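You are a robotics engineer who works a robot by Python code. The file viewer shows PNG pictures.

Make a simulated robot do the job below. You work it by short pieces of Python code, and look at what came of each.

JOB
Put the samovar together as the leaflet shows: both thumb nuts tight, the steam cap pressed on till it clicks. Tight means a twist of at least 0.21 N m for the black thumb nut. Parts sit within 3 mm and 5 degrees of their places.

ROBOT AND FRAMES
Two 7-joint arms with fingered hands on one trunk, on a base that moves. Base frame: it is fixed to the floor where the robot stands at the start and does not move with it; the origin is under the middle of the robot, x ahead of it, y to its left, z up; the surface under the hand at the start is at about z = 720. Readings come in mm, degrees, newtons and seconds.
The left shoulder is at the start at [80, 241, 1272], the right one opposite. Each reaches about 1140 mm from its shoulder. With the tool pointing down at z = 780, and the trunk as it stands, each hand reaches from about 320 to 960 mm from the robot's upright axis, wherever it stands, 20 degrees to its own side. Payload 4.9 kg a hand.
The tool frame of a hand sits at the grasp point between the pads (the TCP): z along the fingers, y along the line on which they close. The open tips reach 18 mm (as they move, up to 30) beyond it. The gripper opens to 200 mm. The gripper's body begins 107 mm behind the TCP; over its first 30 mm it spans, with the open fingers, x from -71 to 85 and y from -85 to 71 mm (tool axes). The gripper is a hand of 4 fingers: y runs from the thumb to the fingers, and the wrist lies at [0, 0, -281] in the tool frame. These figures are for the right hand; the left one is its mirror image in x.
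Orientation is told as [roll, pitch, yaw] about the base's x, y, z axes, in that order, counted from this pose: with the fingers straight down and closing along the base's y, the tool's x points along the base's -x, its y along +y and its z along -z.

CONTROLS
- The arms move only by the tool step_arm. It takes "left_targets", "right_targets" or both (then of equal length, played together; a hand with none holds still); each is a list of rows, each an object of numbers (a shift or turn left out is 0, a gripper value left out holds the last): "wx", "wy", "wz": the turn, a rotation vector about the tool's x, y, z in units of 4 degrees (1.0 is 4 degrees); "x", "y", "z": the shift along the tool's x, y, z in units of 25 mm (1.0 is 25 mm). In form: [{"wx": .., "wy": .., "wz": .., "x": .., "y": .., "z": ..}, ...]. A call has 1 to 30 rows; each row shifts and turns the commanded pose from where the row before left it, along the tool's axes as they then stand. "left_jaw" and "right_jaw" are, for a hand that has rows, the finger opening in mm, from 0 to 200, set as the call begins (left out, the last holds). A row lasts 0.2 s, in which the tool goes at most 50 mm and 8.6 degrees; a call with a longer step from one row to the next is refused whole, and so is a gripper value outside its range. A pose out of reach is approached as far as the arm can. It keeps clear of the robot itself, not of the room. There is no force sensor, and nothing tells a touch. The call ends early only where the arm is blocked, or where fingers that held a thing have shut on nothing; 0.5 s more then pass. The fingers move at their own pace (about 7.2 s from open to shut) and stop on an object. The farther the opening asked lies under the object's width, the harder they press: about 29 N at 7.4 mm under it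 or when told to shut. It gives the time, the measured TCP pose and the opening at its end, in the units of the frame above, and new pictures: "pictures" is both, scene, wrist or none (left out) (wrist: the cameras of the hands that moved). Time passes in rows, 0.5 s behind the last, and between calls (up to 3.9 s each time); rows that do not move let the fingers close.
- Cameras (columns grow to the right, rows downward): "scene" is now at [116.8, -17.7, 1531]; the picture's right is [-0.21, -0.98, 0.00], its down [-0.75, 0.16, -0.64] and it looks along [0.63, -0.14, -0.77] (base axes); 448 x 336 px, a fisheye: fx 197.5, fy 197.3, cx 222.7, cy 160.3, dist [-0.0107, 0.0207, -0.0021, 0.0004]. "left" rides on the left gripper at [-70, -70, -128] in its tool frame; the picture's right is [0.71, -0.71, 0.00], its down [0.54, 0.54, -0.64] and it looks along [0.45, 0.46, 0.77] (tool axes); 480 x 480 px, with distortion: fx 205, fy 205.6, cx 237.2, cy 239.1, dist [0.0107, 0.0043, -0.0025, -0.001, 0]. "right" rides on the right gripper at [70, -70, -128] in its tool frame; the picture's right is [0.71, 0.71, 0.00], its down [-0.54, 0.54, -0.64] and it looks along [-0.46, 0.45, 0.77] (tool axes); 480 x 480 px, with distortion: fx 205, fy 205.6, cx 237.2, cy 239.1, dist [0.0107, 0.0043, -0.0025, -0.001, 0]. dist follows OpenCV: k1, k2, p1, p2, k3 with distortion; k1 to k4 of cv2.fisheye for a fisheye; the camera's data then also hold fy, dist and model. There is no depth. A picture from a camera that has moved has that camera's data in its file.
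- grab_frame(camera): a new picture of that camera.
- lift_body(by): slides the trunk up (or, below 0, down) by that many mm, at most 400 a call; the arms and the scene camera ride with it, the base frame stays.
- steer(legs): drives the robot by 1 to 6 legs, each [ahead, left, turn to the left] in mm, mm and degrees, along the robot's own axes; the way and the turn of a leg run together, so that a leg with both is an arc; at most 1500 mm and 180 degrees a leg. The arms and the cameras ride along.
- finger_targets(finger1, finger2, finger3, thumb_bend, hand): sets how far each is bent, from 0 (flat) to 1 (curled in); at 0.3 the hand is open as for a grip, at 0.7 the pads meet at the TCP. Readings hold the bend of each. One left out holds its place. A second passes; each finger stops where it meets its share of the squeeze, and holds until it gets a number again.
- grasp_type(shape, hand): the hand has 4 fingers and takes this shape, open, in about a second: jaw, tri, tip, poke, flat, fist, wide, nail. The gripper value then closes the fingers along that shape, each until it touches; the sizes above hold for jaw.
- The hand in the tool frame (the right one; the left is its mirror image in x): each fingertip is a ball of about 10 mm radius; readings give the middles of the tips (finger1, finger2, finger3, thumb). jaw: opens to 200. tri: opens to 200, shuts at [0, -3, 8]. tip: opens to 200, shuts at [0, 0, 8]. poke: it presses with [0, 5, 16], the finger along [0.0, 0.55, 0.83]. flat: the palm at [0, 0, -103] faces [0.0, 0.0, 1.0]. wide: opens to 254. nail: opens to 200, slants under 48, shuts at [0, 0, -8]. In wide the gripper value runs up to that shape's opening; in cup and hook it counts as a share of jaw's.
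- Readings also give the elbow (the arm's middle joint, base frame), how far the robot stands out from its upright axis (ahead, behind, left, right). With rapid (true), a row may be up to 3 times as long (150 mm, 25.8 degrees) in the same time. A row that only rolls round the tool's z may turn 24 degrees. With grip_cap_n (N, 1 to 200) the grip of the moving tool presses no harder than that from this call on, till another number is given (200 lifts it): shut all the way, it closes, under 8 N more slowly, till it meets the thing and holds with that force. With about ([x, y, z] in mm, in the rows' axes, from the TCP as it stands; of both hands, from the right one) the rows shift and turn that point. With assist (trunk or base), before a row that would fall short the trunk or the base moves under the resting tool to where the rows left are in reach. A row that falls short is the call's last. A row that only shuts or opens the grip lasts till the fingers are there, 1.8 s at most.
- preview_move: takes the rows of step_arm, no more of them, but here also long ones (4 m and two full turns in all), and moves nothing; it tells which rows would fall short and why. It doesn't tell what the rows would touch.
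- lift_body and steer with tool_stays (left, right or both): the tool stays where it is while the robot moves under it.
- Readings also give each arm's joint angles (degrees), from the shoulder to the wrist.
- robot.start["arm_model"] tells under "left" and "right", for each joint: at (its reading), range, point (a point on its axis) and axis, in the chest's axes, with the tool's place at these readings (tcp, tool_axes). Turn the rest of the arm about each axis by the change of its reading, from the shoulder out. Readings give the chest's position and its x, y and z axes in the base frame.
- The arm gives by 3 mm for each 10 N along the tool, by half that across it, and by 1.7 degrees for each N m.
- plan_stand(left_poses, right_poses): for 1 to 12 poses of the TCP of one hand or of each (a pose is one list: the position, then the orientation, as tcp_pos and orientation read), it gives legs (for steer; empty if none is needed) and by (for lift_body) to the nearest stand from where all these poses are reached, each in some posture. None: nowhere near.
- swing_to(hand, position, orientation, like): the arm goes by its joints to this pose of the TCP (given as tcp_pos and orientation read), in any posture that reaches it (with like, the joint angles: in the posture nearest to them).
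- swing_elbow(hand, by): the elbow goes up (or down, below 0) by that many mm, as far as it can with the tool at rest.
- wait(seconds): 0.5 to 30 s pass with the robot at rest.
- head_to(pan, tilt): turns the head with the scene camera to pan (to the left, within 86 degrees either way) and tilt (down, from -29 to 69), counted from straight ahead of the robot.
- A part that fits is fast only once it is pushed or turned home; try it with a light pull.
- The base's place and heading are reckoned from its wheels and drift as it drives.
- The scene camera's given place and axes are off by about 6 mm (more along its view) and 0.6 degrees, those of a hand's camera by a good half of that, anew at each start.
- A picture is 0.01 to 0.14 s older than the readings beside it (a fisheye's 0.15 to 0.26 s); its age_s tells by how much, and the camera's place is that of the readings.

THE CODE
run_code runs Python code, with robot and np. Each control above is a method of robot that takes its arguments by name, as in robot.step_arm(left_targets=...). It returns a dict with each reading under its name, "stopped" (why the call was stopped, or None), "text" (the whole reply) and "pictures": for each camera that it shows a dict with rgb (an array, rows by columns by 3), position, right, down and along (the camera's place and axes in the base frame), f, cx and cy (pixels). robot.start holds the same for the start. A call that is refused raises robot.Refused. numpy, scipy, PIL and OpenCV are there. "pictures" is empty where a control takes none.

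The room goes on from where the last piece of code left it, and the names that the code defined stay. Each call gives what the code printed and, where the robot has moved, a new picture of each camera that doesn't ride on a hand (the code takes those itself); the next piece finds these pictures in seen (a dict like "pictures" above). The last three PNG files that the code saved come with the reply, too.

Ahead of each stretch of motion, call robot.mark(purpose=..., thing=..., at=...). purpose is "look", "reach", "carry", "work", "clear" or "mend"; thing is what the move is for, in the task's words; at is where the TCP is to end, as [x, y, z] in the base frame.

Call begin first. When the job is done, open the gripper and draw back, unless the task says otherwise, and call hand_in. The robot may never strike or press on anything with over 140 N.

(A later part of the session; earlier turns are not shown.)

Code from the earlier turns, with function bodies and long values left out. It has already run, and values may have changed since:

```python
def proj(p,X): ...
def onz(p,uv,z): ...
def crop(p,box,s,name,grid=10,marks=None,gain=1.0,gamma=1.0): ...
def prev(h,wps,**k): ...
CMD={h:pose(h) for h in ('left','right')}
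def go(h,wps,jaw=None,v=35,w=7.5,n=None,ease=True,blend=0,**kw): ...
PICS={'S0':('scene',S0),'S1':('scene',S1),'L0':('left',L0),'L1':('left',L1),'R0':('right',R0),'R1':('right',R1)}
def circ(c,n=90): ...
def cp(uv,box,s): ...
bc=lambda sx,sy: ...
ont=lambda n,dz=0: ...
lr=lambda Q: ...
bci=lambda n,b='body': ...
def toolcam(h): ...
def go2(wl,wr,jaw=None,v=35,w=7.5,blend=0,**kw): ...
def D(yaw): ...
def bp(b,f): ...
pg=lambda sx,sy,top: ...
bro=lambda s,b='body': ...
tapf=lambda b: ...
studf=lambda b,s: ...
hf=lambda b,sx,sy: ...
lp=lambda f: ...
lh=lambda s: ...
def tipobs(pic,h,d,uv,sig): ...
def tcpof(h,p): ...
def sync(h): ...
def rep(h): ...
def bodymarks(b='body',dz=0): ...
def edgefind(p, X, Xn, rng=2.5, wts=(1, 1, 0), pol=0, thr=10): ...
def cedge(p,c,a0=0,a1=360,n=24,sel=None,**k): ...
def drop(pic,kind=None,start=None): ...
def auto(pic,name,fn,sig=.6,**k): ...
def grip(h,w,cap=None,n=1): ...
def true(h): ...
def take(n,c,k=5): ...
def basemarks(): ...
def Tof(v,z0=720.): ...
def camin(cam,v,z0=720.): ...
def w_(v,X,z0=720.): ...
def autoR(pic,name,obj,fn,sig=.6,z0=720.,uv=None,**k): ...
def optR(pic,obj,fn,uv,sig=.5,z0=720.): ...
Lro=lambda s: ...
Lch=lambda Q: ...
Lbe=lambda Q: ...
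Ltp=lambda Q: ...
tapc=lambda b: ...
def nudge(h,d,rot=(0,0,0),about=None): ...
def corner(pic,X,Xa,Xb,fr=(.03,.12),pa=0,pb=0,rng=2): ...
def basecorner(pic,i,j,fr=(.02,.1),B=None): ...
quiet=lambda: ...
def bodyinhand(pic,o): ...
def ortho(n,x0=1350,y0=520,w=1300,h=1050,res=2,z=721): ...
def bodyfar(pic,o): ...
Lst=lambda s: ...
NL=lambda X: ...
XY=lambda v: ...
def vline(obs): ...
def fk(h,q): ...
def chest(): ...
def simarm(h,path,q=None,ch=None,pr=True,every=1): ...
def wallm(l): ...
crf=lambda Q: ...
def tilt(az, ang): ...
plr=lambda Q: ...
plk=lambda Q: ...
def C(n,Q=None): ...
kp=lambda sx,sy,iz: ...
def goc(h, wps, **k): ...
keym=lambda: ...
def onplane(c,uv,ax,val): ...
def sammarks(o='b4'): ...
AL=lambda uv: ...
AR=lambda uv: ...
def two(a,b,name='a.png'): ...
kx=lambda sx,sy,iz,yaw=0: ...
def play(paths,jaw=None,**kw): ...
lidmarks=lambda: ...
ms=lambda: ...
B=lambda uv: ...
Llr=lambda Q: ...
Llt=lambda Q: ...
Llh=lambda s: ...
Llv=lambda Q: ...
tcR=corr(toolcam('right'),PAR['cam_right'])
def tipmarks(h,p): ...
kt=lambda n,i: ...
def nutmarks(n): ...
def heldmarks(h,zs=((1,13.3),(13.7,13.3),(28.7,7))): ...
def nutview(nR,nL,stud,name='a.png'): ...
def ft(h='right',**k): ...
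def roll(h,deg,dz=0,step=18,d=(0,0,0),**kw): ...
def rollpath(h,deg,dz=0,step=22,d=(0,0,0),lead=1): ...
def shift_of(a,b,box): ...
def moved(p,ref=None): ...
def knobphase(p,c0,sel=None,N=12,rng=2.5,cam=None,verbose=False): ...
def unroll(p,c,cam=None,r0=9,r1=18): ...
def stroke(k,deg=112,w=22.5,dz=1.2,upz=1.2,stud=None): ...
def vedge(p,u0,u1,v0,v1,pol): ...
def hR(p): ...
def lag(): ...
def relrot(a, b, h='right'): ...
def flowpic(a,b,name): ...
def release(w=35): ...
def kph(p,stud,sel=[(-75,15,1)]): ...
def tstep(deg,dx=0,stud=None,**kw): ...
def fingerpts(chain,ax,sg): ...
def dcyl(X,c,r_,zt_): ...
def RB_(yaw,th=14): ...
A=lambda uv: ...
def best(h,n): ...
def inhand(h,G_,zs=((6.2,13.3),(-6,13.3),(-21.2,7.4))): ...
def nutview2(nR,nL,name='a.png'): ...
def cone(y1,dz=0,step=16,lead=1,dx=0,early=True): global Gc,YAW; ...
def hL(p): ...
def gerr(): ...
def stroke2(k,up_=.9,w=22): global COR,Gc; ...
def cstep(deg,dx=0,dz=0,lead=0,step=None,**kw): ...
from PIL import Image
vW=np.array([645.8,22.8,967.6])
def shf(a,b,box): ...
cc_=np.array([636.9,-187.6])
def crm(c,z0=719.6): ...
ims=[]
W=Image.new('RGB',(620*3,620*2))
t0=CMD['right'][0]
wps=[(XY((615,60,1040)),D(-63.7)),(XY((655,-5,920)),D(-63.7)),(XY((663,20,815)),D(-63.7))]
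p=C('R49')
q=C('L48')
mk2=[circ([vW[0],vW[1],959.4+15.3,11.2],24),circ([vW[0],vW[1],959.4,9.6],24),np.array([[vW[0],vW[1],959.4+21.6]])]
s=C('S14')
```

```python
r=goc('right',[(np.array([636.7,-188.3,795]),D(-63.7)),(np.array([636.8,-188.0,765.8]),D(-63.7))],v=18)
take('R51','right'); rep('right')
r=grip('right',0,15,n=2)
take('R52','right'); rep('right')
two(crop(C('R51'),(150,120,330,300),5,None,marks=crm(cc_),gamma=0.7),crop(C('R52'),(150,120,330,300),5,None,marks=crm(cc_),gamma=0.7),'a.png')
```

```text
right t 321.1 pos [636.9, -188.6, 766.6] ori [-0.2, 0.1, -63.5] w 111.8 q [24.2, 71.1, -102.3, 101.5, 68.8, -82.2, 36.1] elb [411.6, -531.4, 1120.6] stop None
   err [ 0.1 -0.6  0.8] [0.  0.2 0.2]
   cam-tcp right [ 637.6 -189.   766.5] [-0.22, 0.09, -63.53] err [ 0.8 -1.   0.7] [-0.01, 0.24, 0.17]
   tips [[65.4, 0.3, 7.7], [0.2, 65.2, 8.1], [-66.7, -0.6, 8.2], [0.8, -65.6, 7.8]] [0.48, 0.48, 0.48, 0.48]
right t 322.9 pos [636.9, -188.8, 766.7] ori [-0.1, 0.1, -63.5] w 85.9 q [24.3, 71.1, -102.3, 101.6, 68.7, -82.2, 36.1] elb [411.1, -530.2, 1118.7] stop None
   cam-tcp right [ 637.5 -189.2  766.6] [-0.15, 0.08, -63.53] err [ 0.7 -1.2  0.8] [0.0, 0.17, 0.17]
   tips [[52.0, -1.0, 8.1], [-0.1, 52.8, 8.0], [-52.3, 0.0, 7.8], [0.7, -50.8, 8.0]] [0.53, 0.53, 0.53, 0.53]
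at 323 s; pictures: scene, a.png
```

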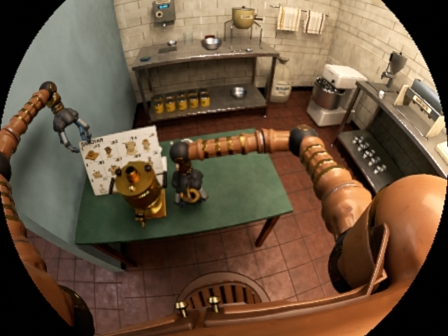

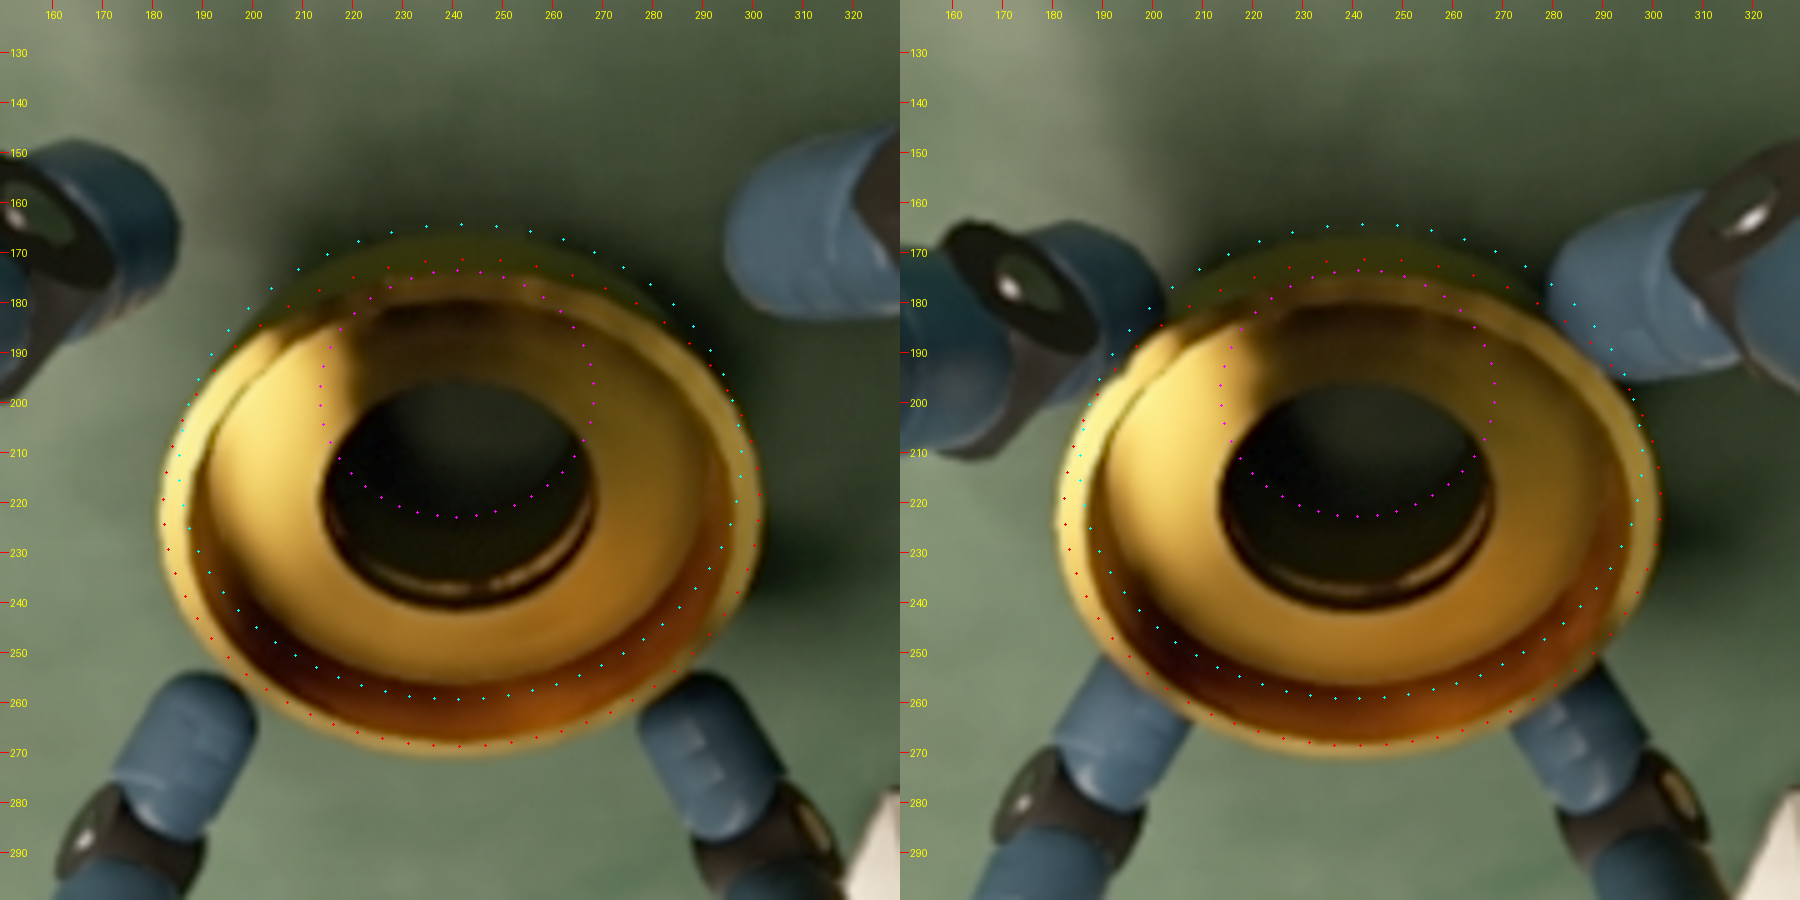

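```python
from scipy.optimize import least_squares
from scipy.ndimage import map_coordinates
def edgepts(c,X,chan,rng=4,pol=-1,sel=None,thr=0):
    uv=proj(c,X); im=chan(np.array(c['rgb']).astype(float)); out=[]
    cen=uv.mean(0)
    for i in range(len(uv)):
        t=uv[(i+1)%len(uv)]-uv[i-1]; nn=np.array([t[1],-t[0]]); nn/=np.linalg.norm(nn)+1e-9
        if nn@(uv[i]-cen)<0: nn=-nn
        if sel is not None and not sel(uv[i]): continue
        s=np.arange(-rng,rng+.01,0.2); P=uv[i]+s[:,None]*nn
        if P.min()<1 or P[:,0].max()>im.shape[1]-2 or P[:,1].max()>im.shape[0]-2: continue
        f=map_coordinates(im,[P[:,1],P[:,0]],order=3); g=pol*np.gradient(f,0.2)
        k=g.argmax()
        if 0<k<len(s)-1 and g[k]>thr: out.append(P[k])
    return np.array(out)
red=lambda a:a[...,0]
def fitcirc(obs,x0,fix={}):
    free=[i for i in range(4) if i not in fix]
    def full(x):
        y=np.array(x0,float); y[free]=x
        for k,v in fix.items(): y[k]=v
        return y
    def res(x):
        y=full(x); o=[]
        for c,uv in obs:
            P=np.array([onz(c,u,y[2]) for u in uv]); o.append(np.linalg.norm(P[:,:2]-y[:2],axis=1)-y[3])
        return np.concatenate(o)
    s=least_squares(res,np.array(x0,float)[free],loss='soft_l1',f_scale=0.4)
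    return full(s.x),float(np.median(np.abs(s.fun)))
obs=[]
for n in ['R21','R23','R50','R51','R52']:
    c=C(n); x0=[637.3,-188.2,766,45.5]
    uv=edgepts(c,circ(x0,60),red,rng=3,thr=15)
    obs.append((c,uv)); print(n,len(uv),fitcirc([(c,uv)],x0,{2:765.5}))
print(fitcirc(obs,x0))
tc=dict(tcR); tc['rgb']=C('R52')['rgb']
for z in (0,1,2): print(fitcirc([(tc,obs[-1][1])],[0,0,z,45.5],{2:z}))
```

```text
R21 60 (array([ 637.1, -188.2,  765.5,   45.9]), 0.16743129893263387)
R23 59 (array([ 636.4, -187.8,  765.5,   46. ]), 0.17527782494518362)
R50 58 (array([ 637.3, -187.5,  765.5,   46. ]), 0.11747349289835896)
R51 50 (array([ 638.4, -188.3,  765.5,   46.3]), 0.0781355398280894)
R52 52 (array([ 638.6, -189. ,  765.5,   46.3]), 0.10036777597795421)
(array([ 638.5, -188.2,  764.6,   46.4]), 0.4193799702596053)
(array([ 0.3,  0.5,  0. , 45.9]), 0.10311964752940739)
(array([-0.2,  1.1,  1. , 46.3]), 0.10393997314516668)
(array([-0.8,  1.6,  2. , 46.7]), 0.10476033084324499)
at 323 s; pictures: none, as the robot has not moved
```

```python
AX=np.array([700.5,3.5])
robot.mark(purpose="carry",thing="crown",at=[AX[0],AX[1],1028])
sync('right')
t0=CMD['right'][0]
wps=[(t0+np.array([0,0,25]),None),(XY((663,8,860)),None),(XY((663,8,1000)),None),(XY((662,70,1088)),None),(np.array([AX[0]-0.5,AX[1]-0.3,1082]),D(-63.7))]
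print(prev('right',wps,v=34,blend=40))
r=go('right',wps,v=34,blend=40)
take('R53','right');take('L49','left'); rep('right')
p=C('R53');q=C('L49')
def crh():
    tt,RR=true('right'); f=lambda X:(X@RR.T)+tt
    return [f(circ([0.1,0.6,0.3,46],60)),f(circ([0.1,0.6,46.5,26.5],40))]
mk=[circ([700.3,3.4,1005.3,18.7],40),circ([700.3,3.4,959.4,82.5],120),circ([700.3,3.4,981,27.3],40)]+crh()
two(crop(p,(160,110,320,280),6,None,grid=10,gamma=0.7,marks=mk),crop(q,(210,270,310,370),9,None,grid=10,gamma=0.7,marks=mk),'a.png')
print('in hand',shf('R52','R53',(178,200,304,275)))
```

```text
17 every row is in reach
right fingertips at the last pose, as now bent (base frame): [[674.0, 50.0, 1074.0], [746.0, 27.0, 1074.0], [721.0, -43.0, 1074.0], [652.0, -19.0, 1074.0]]
None
right t 326.7 pos [698.1, 4.5, 1082.6] ori [0.1, -0.1, -63.5] w 86.0 q [-1.7, 92.7, -81.0, 86.5, 91.7, -98.9, 43.9] elb [513.7, -365.8, 1302.6] stop None
   err [-1.9  1.3  0.6] [-0.  -0.1  0.2]
   cam-tcp right [ 697.8    4.5 1082.9] [0.1, -0.09, -63.52] err [-2.2  1.3  0.9] [-0.04, -0.13, 0.18]
   tips [[52.4, 0.2, 7.5], [-0.1, 52.8, 8.0], [-52.3, 0.0, 7.8], [0.7, -50.8, 8.0]] [0.53, 0.53, 0.53, 0.53]
in hand ([-0.1, -0.43], 0.613)
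at 327 s; pictures: scene, a.png
```

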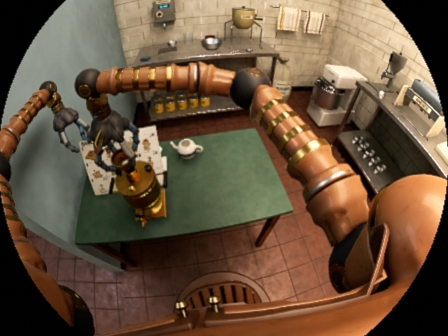

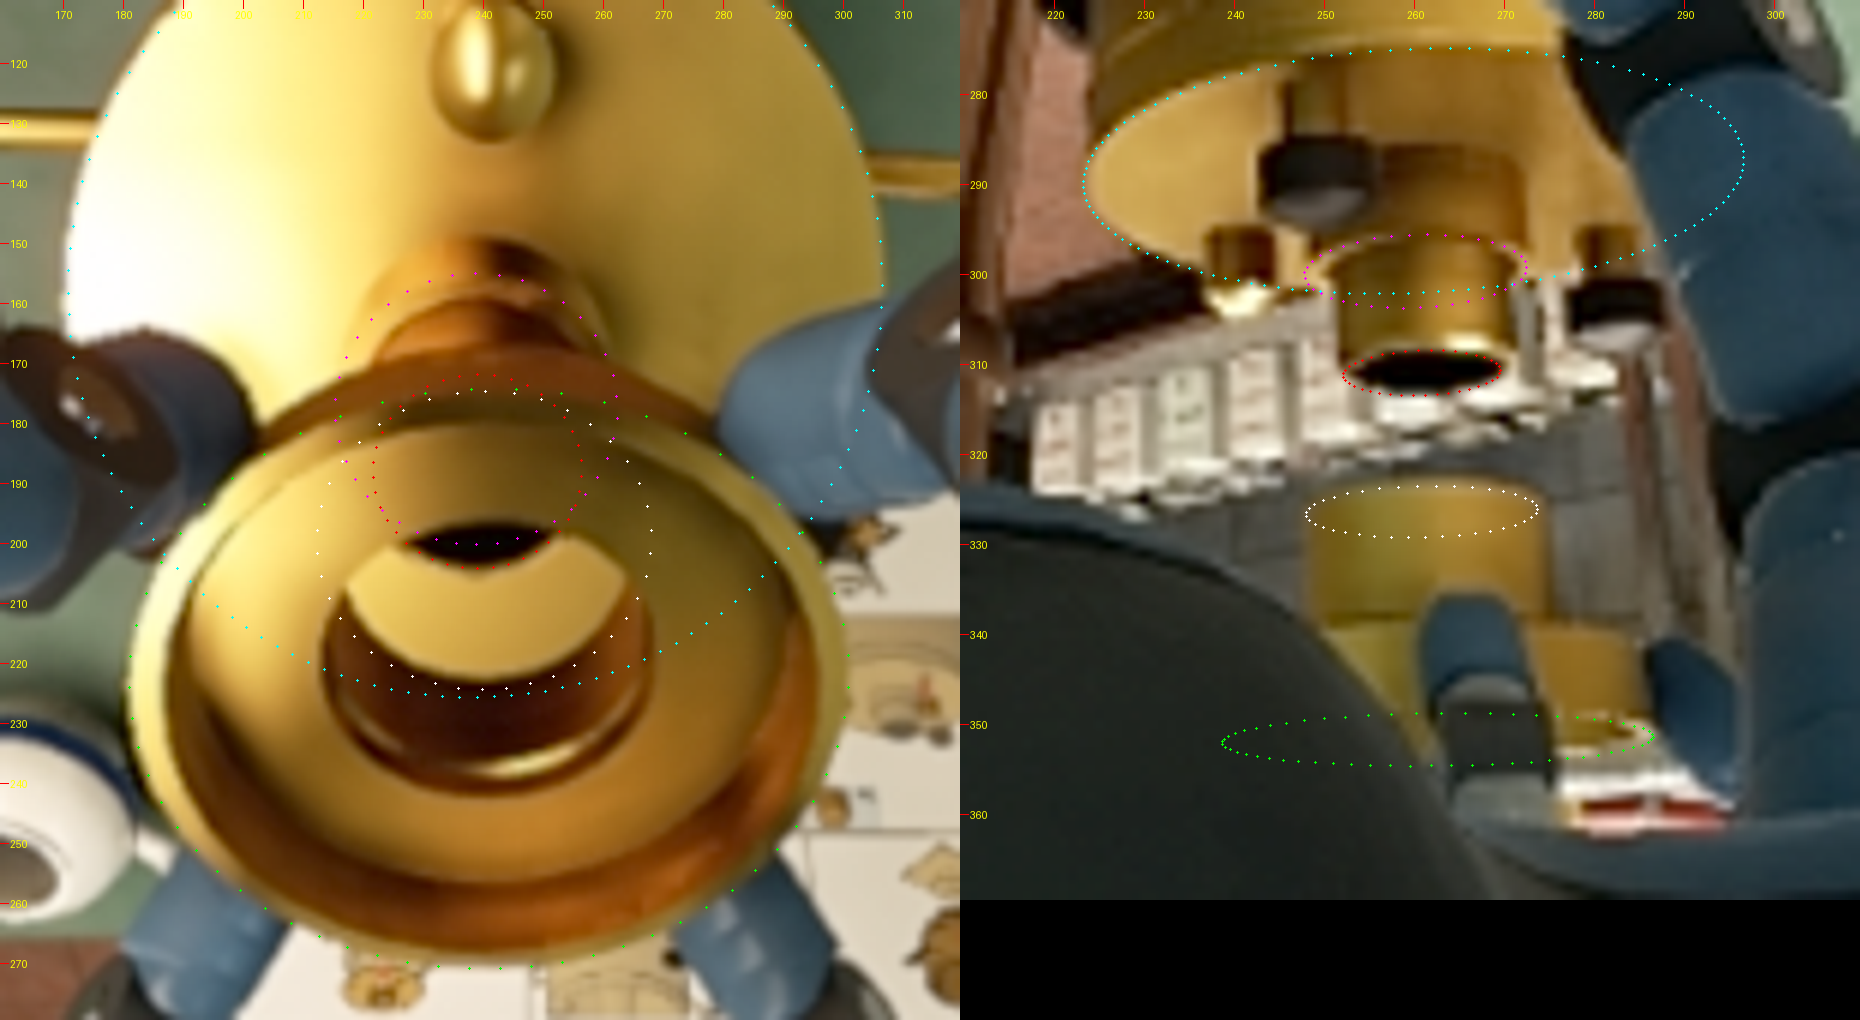

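```python
def lidaxis(n):
    c=C(n); x0=[700.3,3.4,959.4,82.5]
    rg=lambda a:a[...,0]-0.5*a[...,2]
    uv=edgepts(c,circ(x0,160),red,rng=3,thr=15,sel=lambda u:(u[1]<160 and abs(u[0]-240)>45))
    return fitcirc([(c,uv)],x0,{2:959.4,3:82.7}),fitcirc([(c,uv)],x0,{2:959.4}),len(uv)
def crownax(n,z):
    c=C(n); x0=[700,4,z,46]
    tc=dict(tcR); tc['rgb']=c['rgb']
    uv=edgepts(tc,circ([0.1,0.6,0.3,41.5],60),red,rng=2.5,pol=1,thr=8,sel=lambda u:u[1]>205)
    return fitcirc([(tc,uv)],[0,0,0.3,41.5],{2:0.3})
print(lidaxis('R53'),crownax('R52',0),crownax('R53',0))
la=lidaxis('R53')[0][0]
tt,RR=true('right'); off=la[:2]-(tt+RR@np.array([0.1,0.6,46.5]))[:2]; print('off',off)
```

```text
((array([699.8,   3.4, 959.4,  82.7]), 0.09125671259042889), (array([700.4,   3.2, 959.4,  83.1]), 0.07948336908334852), 40) (array([ 0.2,  0.7,  0.3, 42.2]), 0.06704753076292747) (array([ 0.2,  0.9,  0.3, 42.3]), 0.11077502842750064)
off [ 1.4 -1.4]
at 327 s; pictures: none, as the robot has not moved
```

```python
r=goc('right',[(np.array([699.6,3.1,1068]),D(-63.7)),(np.array([699.6,3.1,1056.5]),D(-63.7))],v=12)
take('R54','right');take('L50','left'); rep('right')
print(lidaxis('R54'))
la=lidaxis('R54')[0][0]
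tt,RR=true('right'); off=la[:2]-(tt+RR@np.array([0.1,0.7,46.5]))[:2]; print('off',off)
p=C('R54');q=C('L50')
mk=[circ([700.3,3.4,1005.3,18.7],40),circ([700.3,3.4,959.4,82.5],120),circ([700.3,3.4,981,27.3],40)]+crh()
two(crop(p,(150,100,330,280),5,None,grid=10,gamma=0.7,marks=mk),crop(q,(230,280,300,350),13,None,grid=10,gamma=0.7,marks=mk),'a.png')
```

```text
right t 328.1 pos [700.3, 3.6, 1056.5] ori [0.2, -0.2, -64.0] w 86.0 q [-1.3, 91.9, -83.0, 86.8, 91.0, -96.9, 44.1] elb [508.0, -370.1, 1286.2] stop None
   err [0.7 0.5 0. ] [-0.1 -0.3 -0.3]
   cam-tcp right [ 700.     3.2 1056.3] [0.15, -0.13, -63.98] err [ 0.4  0.1 -0.2] [-0.05, -0.19, -0.28]
   tips [[52.4, 0.2, 7.5], [-0.1, 52.8, 8.0], [-52.3, 0.0, 7.8], [-0.2, -51.5, 7.2]] [0.53, 0.53, 0.53, 0.53]
((array([700. ,   3.3, 959.4,  82.7]), 0.13926308122623254), (array([700.5,   3.2, 959.4,  83. ]), 0.09586728730548799), 40)
off [-0.8 -0.2]
at 328 s; pictures: scene, a.png
```

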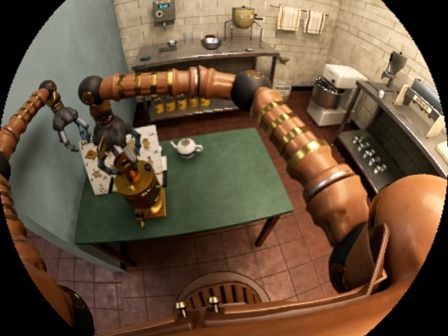

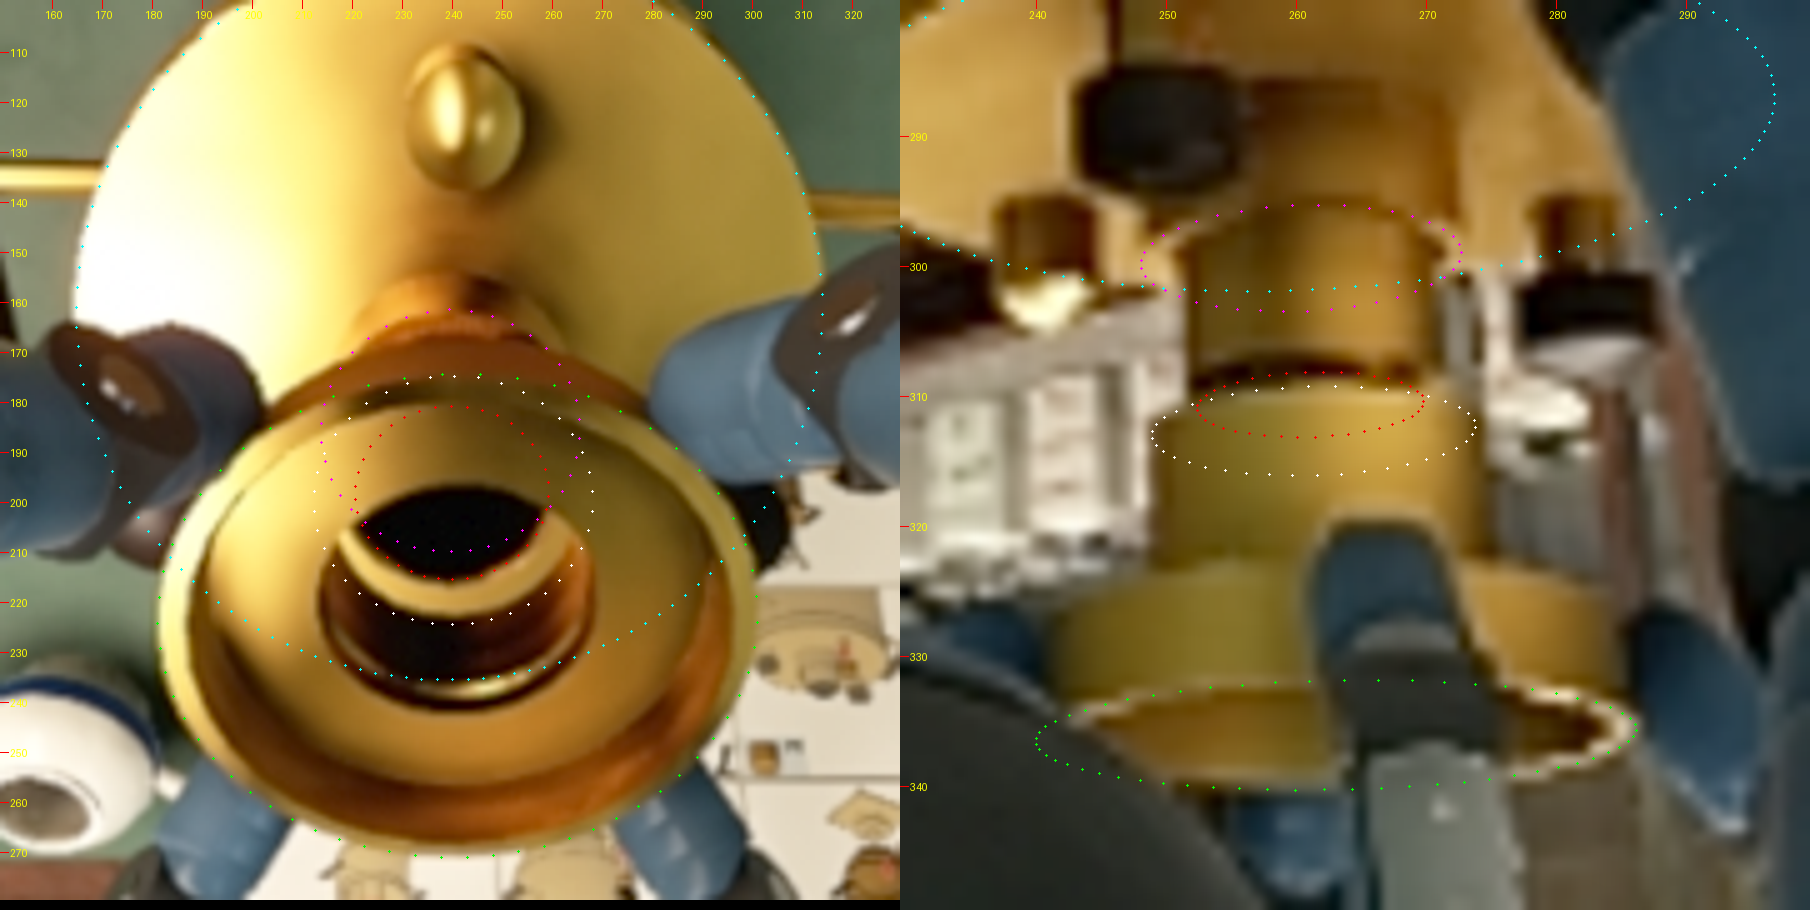

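```python
r=go('right',[nudge('right',np.array([-0.8,-0.1,-4.0])),nudge('right',np.array([-0.9,-0.1,-26.0]))],n=7)
take('R55','right');take('L51','left'); rep('right')
print(lidaxis('R55'),crownax('R55',0)); print('L samovar',shf('L50','L51',(222,240,275,285)))
p=C('R55');q=C('L51')
mk=[circ([700.3,3.4,1005.3,18.7],40),circ([700.3,3.4,959.4,82.5],120),circ([700.3,3.4,981,27.3],40)]+crh()
two(crop(p,(150,100,330,280),5,None,grid=10,gamma=0.7,marks=mk),crop(q,(230,275,300,345),13,None,grid=10,gamma=0.7),'a.png')
```

```text
right t 329.7 pos [699.1, 1.7, 1030.4] ori [0.2, -0.2, -64.0] w 86.1 q [-1.1, 90.0, -84.0, 87.3, 89.2, -95.8, 44.2] elb [511.4, -370.6, 1273.9] stop None
   err [ 0.4 -1.3 -0.1] [-0.1 -0.3 -0.3]
   cam-tcp right [ 699.6    2.7 1030.7] [0.21, -0.13, -64.04] err [ 0.9 -0.3  0.2] [-0.02, -0.25, -0.34]
   tips [[52.4, 0.2, 7.5], [-0.1, 52.8, 8.0], [-52.3, 0.0, 7.8], [-0.2, -51.5, 7.2]] [0.53, 0.53, 0.53, 0.53]
((array([700.4,   3.5, 959.4,  82.7]), 0.10611031989583353), (array([700.4,   3.5, 959.4,  82.7]), 0.1031978639153408), 35) (array([ 0.3,  1. ,  0.3, 42.3]), 0.1164094545658898)
L samovar ([0.01, 0.12], 0.988)
at 330 s; pictures: scene, a.png
```

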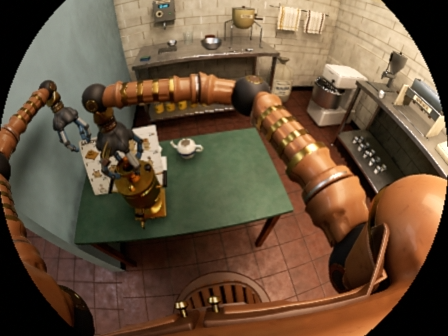

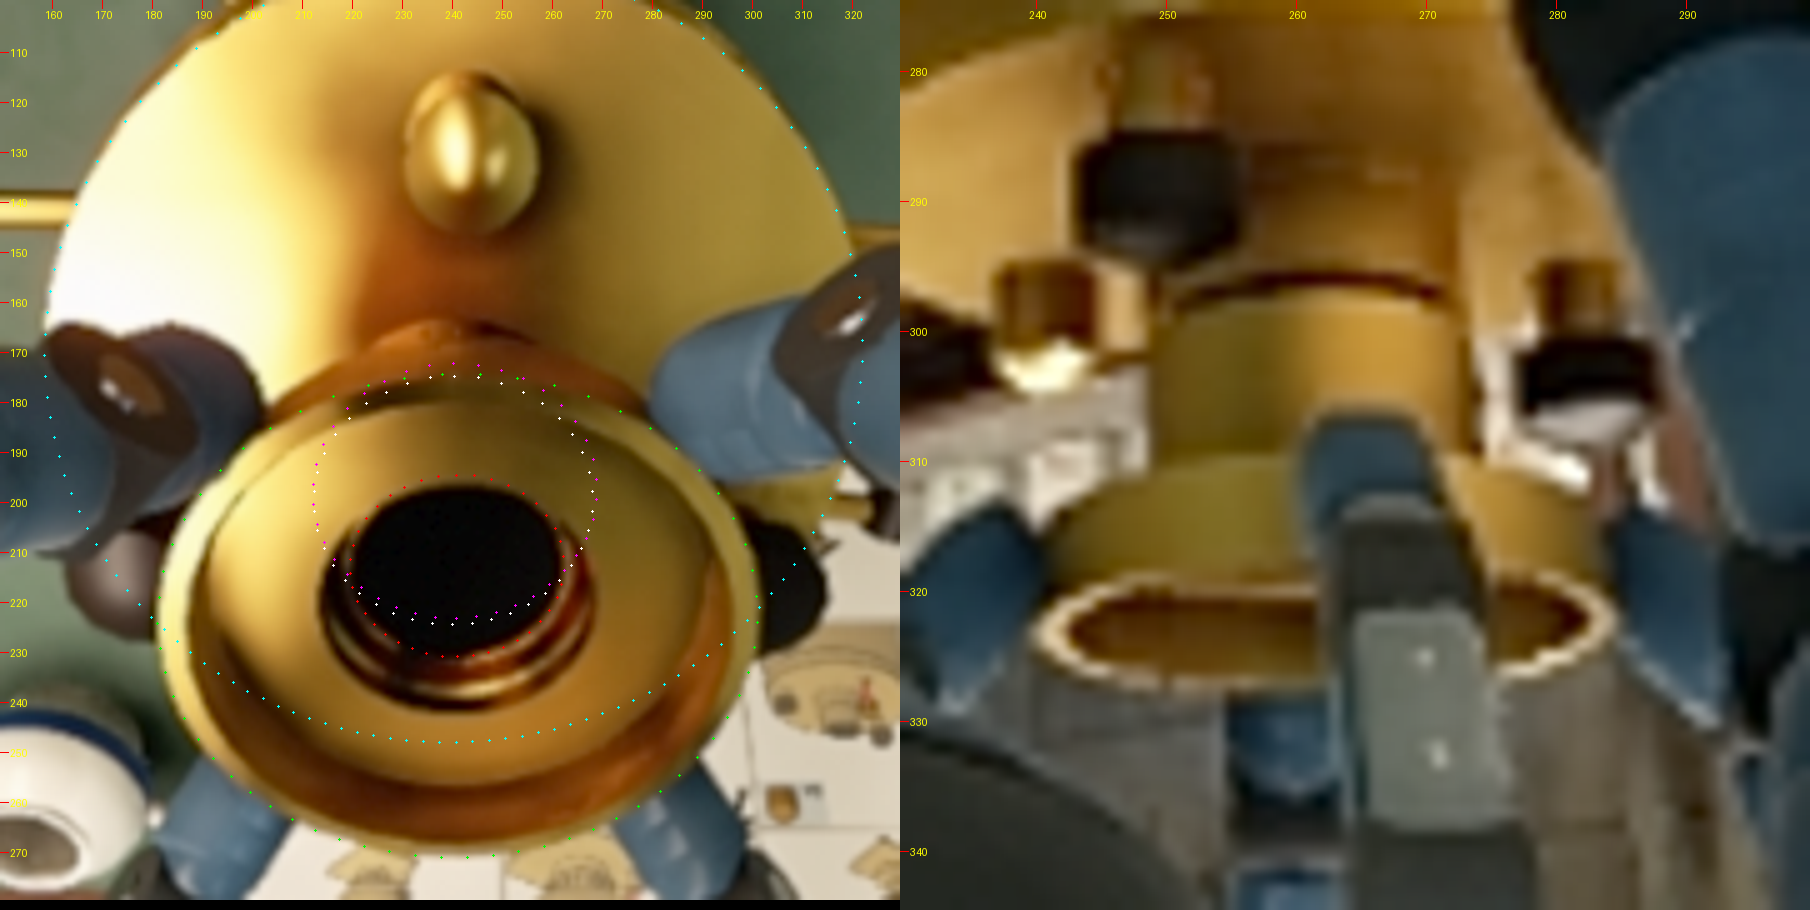

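```python
r=go('right',[nudge('right',np.array([0,0,-6.5]))],n=3)
take('R56','right');take('L52','left'); rep('right')
print(lidaxis('R56'),crownax('R56',0)); print('L samovar',shf('L50','L52',(222,240,275,285)))
p=C('R56');q=C('L52')
two(crop(p,(150,100,330,280),5,None,grid=10,gamma=0.7),crop(q,(230,275,300,345),13,None,grid=10,gamma=0.7),'a.png')
```

```text
right t 330.5 pos [698.9, 3.1, 1027.1] ori [0.2, -0.2, -64.0] w 86.3 q [-1.2, 89.6, -84.1, 87.2, 88.8, -95.6, 44.1] elb [512.3, -368.9, 1268.4] stop None
   err [0.2 0.1 3.1] [-0.1 -0.3 -0.3]
   cam-tcp right [ 699.5    3.3 1027.1] [0.21, -0.16, -64.0] err [0.8 0.3 3.1] [-0.05, -0.26, -0.3]
   tips [[52.4, 0.2, 7.5], [-0.1, 52.8, 8.0], [-52.0, 0.4, 7.1], [-0.2, -51.5, 7.2]] [0.53, 0.53, 0.53, 0.53]
((array([700. ,   3.6, 959.4,  82.7]), 0.12928537340237511), (array([700.1,   3.6, 959.4,  82.7]), 0.12961911190190278), 34) (array([ 0.2,  1.1,  0.3, 42.4]), 0.10455900837819598)
L samovar ([-0.1, -0.07], 0.987)
at 331 s; pictures: scene, a.png
```

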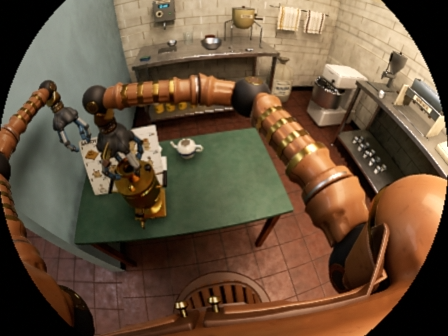

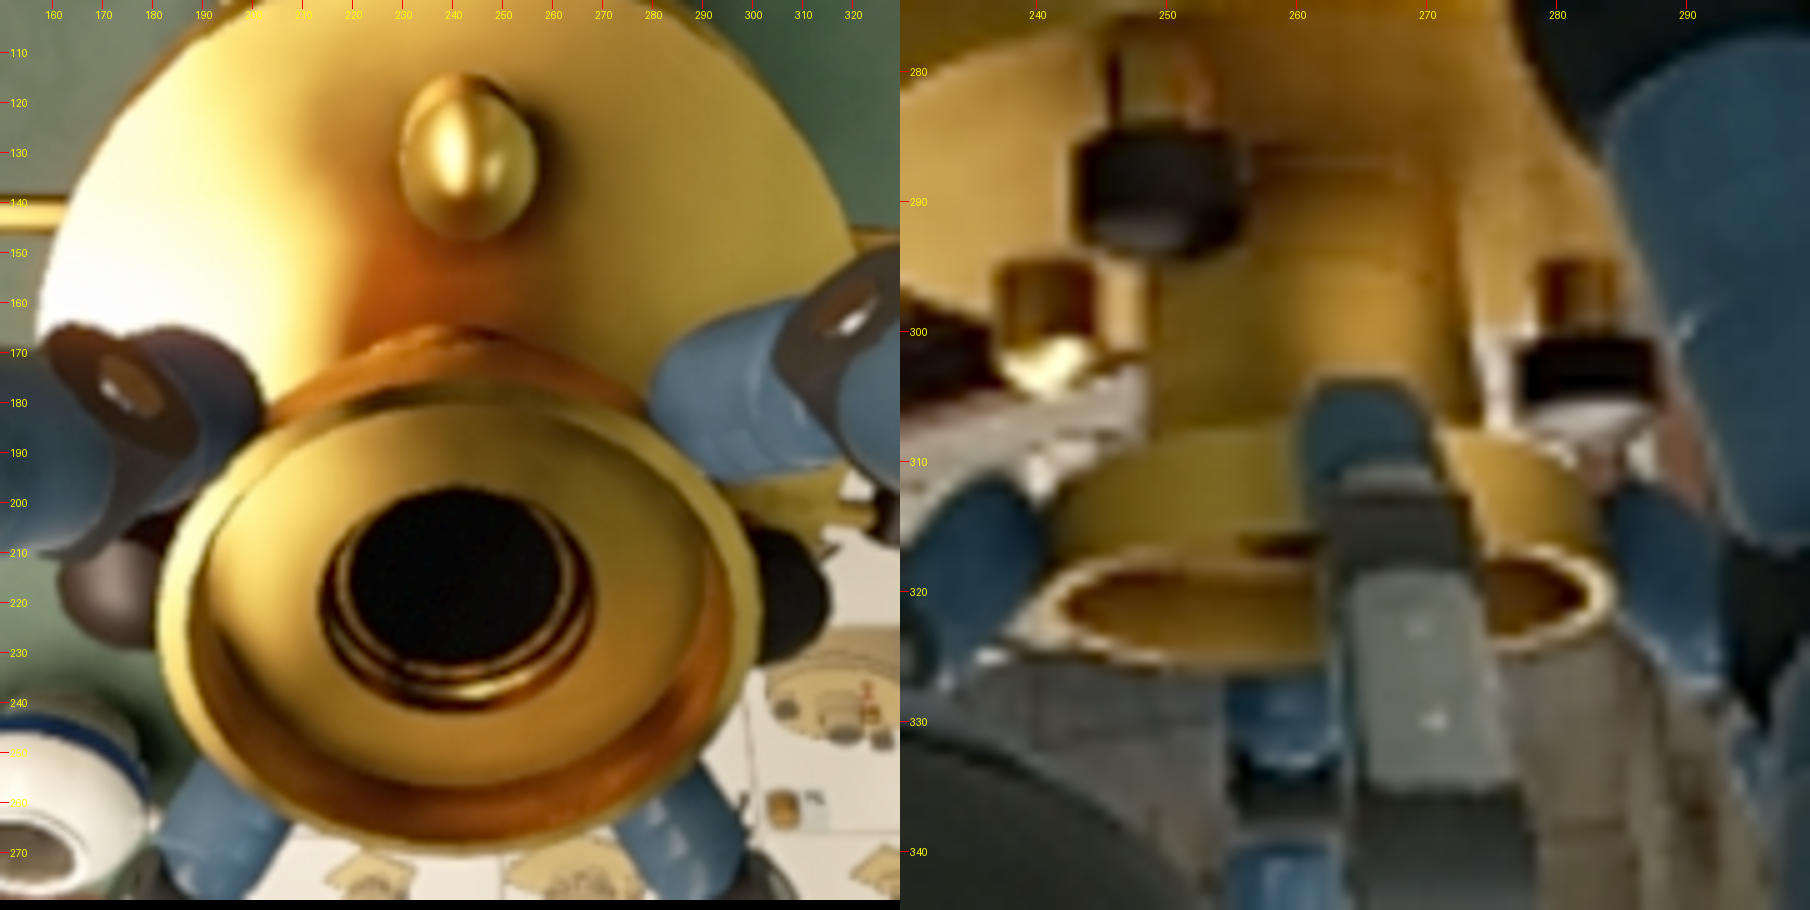

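```python
def views(Xc,maxd,skip=('Rs','Rt','Ls','Lt')):
    L=[]
    for n in PICS:
        if n.startswith(skip): continue
        c=C(n); v=Xc-np.array(c['position']); dist=np.linalg.norm(v); uv=proj(c,Xc)[0]
        H,W=c['rgb'].shape[:2]
        if v@np.array(c['along'])>0.4*dist and 10<uv[0]<W-10 and 10<uv[1]<min(H-10,365) and dist<maxd:
            L.append((n,round(dist),round(np.degrees(np.arcsin(-v[2]/dist))),round(np.degrees(np.arctan2(v[1],v[0]))),np.round(uv).astype(int).tolist()))
    return L
from PIL import ImageDraw
def sheet(L,size,file,marks=None,cols=6,cell=300,gamma=0.8):
    W=Image.new('RGB',(cell*cols,cell*((len(L)+cols-1)//cols)))
    for i,(n,dist,el,az,(u,v)) in enumerate(L):
        h=int(size/dist*205)+3; x0=max(u-h,0);y0=max(v-h,0)
        im=crop(C(n),(x0,y0,x0+2*h,y0+2*h),max(1,int(np.ceil(cell/(2*h)))),None,grid=20,gamma=gamma,marks=marks).resize((cell,cell))
        ImageDraw.Draw(im).text((30,cell-14),f'{n} d{dist} el{el} az{az}',fill=(255,0,255))
        W.paste(im,(cell*(i%cols),cell*(i//cols)))
    W.save(file)
Lp=views(np.array([930,-290,765.]),620);print(Lp)
sheet(Lp,100,'b.png',cols=7,cell=270)
Ll=views(np.array([1031,-141,733.]),620);print(Ll)
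sheet(Ll,55,'c.png',cols=8,cell=235)
```

```text
[('L1', 608, 40, -61, [98, 207]), ('R0', 529, 42, 12, [143, 250]), ('R1', 528, 42, 12, [143, 251]), ('R2', 473, 50, 28, [444, 94]), ('R5', 437, 48, 15, [401, 170]), ('R6', 553, 34, -45, [157, 286]), ('R7', 550, 34, -45, [154, 287]), ('R8', 543, 33, -45, [152, 291]), ('R9', 542, 33, -45, [152, 292]), ('R10', 609, 42, -45, [166, 259]), ('R12', 496, 40, 10, [45, 201]), ('L8', 599, 44, -112, [262, 259]), ('R13', 521, 38, 18, [65, 231]), ('L23', 585, 43, -63, [381, 217]), ('L24', 572, 42, -63, [384, 219]), ('L25', 557, 40, -63, [390, 226]), ('L26', 546, 39, -63, [395, 230]), ('R24', 539, 43, -33, [126, 237]), ('R25', 528, 42, -33, [121, 238]), ('R26', 526, 42, -33, [121, 239]), ('R27', 524, 42, -57, [364, 232]), ('R29', 524, 42, -57, [364, 232]), ('R30', 557, 13, -2, [221, 339]), ('R31', 553, 9, -3, [217, 356]), ('R32', 553, 9, -3, [217, 356]), ('R33', 618, 35, -54, [169, 233]), ('R34', 609, 34, -55, [167, 235]), ('R35', 605, 33, -54, [165, 237]), ('R37', 475, 55, -22, [244, 222]), ('R38', 475, 55, -22, [244, 222]), ('R39', 292, 30, -24, [231, 314]), ('R40', 276, 21, -24, [227, 351]), ('R41', 276, 21, -24, [228, 352]), ('R43', 620, 35, -42, [164, 286]), ('R44', 619, 34, -42, [164, 288]), ('R45', 613, 34, -42, [163, 291]), ('R46', 613, 34, -42, [163, 291]), ('R47', 614, 34, -42, [164, 289]), ('R48', 618, 34, -42, [164, 288]), ('R50', 444, 23, -18, [240, 344]), ('R54', 619, 42, -45, [167, 255]), ('R55', 602, 41, -45, [164, 262]), ('R56', 600, 40, -45, [164, 263])]
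[('L1', 593, 45, -38, [177, 208]), ('R6', 574, 37, -22, [229, 287]), ('R7', 570, 37, -22, [227, 288]), ('R8', 562, 36, -23, [227, 292]), ('R9', 560, 35, -22, [227, 292]), ('L8', 517, 60, -103, [270, 197]), ('L9', 523, 57, -89, [64, 78]), ('L10', 494, 63, -84, [107, 91]), ('L20', 600, 20, -61, [348, 345]), ('L23', 571, 49, -38, [433, 127]), ('L24', 557, 48, -39, [438, 126]), ('L25', 539, 46, -39, [450, 130]), ('L26', 528, 45, -38, [457, 132]), ('L27', 567, 45, -96, [405, 139]), ('R24', 592, 43, -8, [194, 263]), ('L28', 567, 45, -96, [404, 139]), ('R25', 582, 42, -8, [191, 265]), ('L29', 567, 45, -96, [404, 139]), ('R26', 580, 41, -8, [192, 266]), ('L30', 567, 45, -96, [405, 139]), ('R27', 527, 47, -29, [434, 144]), ('L31', 567, 45, -96, [405, 139]), ('R29', 526, 46, -29, [434, 144]), ('L33', 567, 45, -96, [404, 139]), ('L34', 568, 45, -96, [404, 139]), ('R33', 612, 39, -34, [232, 240]), ('L35', 568, 45, -96, [404, 139]), ('R34', 603, 38, -34, [231, 242]), ('L36', 568, 45, -96, [404, 139]), ('R35', 598, 38, -34, [230, 244]), ('L37', 568, 45, -96, [405, 139]), ('R36', 600, 48, -44, [377, 197]), ('L38', 567, 45, -96, [404, 140]), ('R37', 553, 50, 8, [314, 224]), ('L39', 567, 45, -96, [404, 140]), ('R38', 553, 50, 8, [314, 224]), ('R39', 380, 28, 8, [344, 308]), ('R40', 363, 21, 7, [353, 339]), ('R41', 364, 21, 8, [354, 340]), ('L40', 568, 45, -96, [404, 139]), ('L41', 568, 45, -96, [404, 139]), ('L42', 568, 45, -96, [404, 139]), ('L43', 568, 45, -96, [404, 139]), ('L44', 569, 45, -96, [405, 138]), ('L45', 567, 45, -96, [404, 139]), ('L46', 567, 45, -96, [404, 139]), ('L47', 567, 45, -96, [404, 139]), ('R50', 532, 23, 3, [319, 339]), ('L48', 567, 45, -96, [404, 139]), ('R51', 513, 18, 2, [323, 362]), ('R52', 513, 18, 2, [323, 362]), ('L49', 567, 45, -96, [404, 139]), ('L50',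 568, 45, -96, [404, 139]), ('L51', 568, 45, -96, [404, 139]), ('L52', 568, 45, -96, [404, 139])]
at 331 s; pictures: b.png, c.png
```

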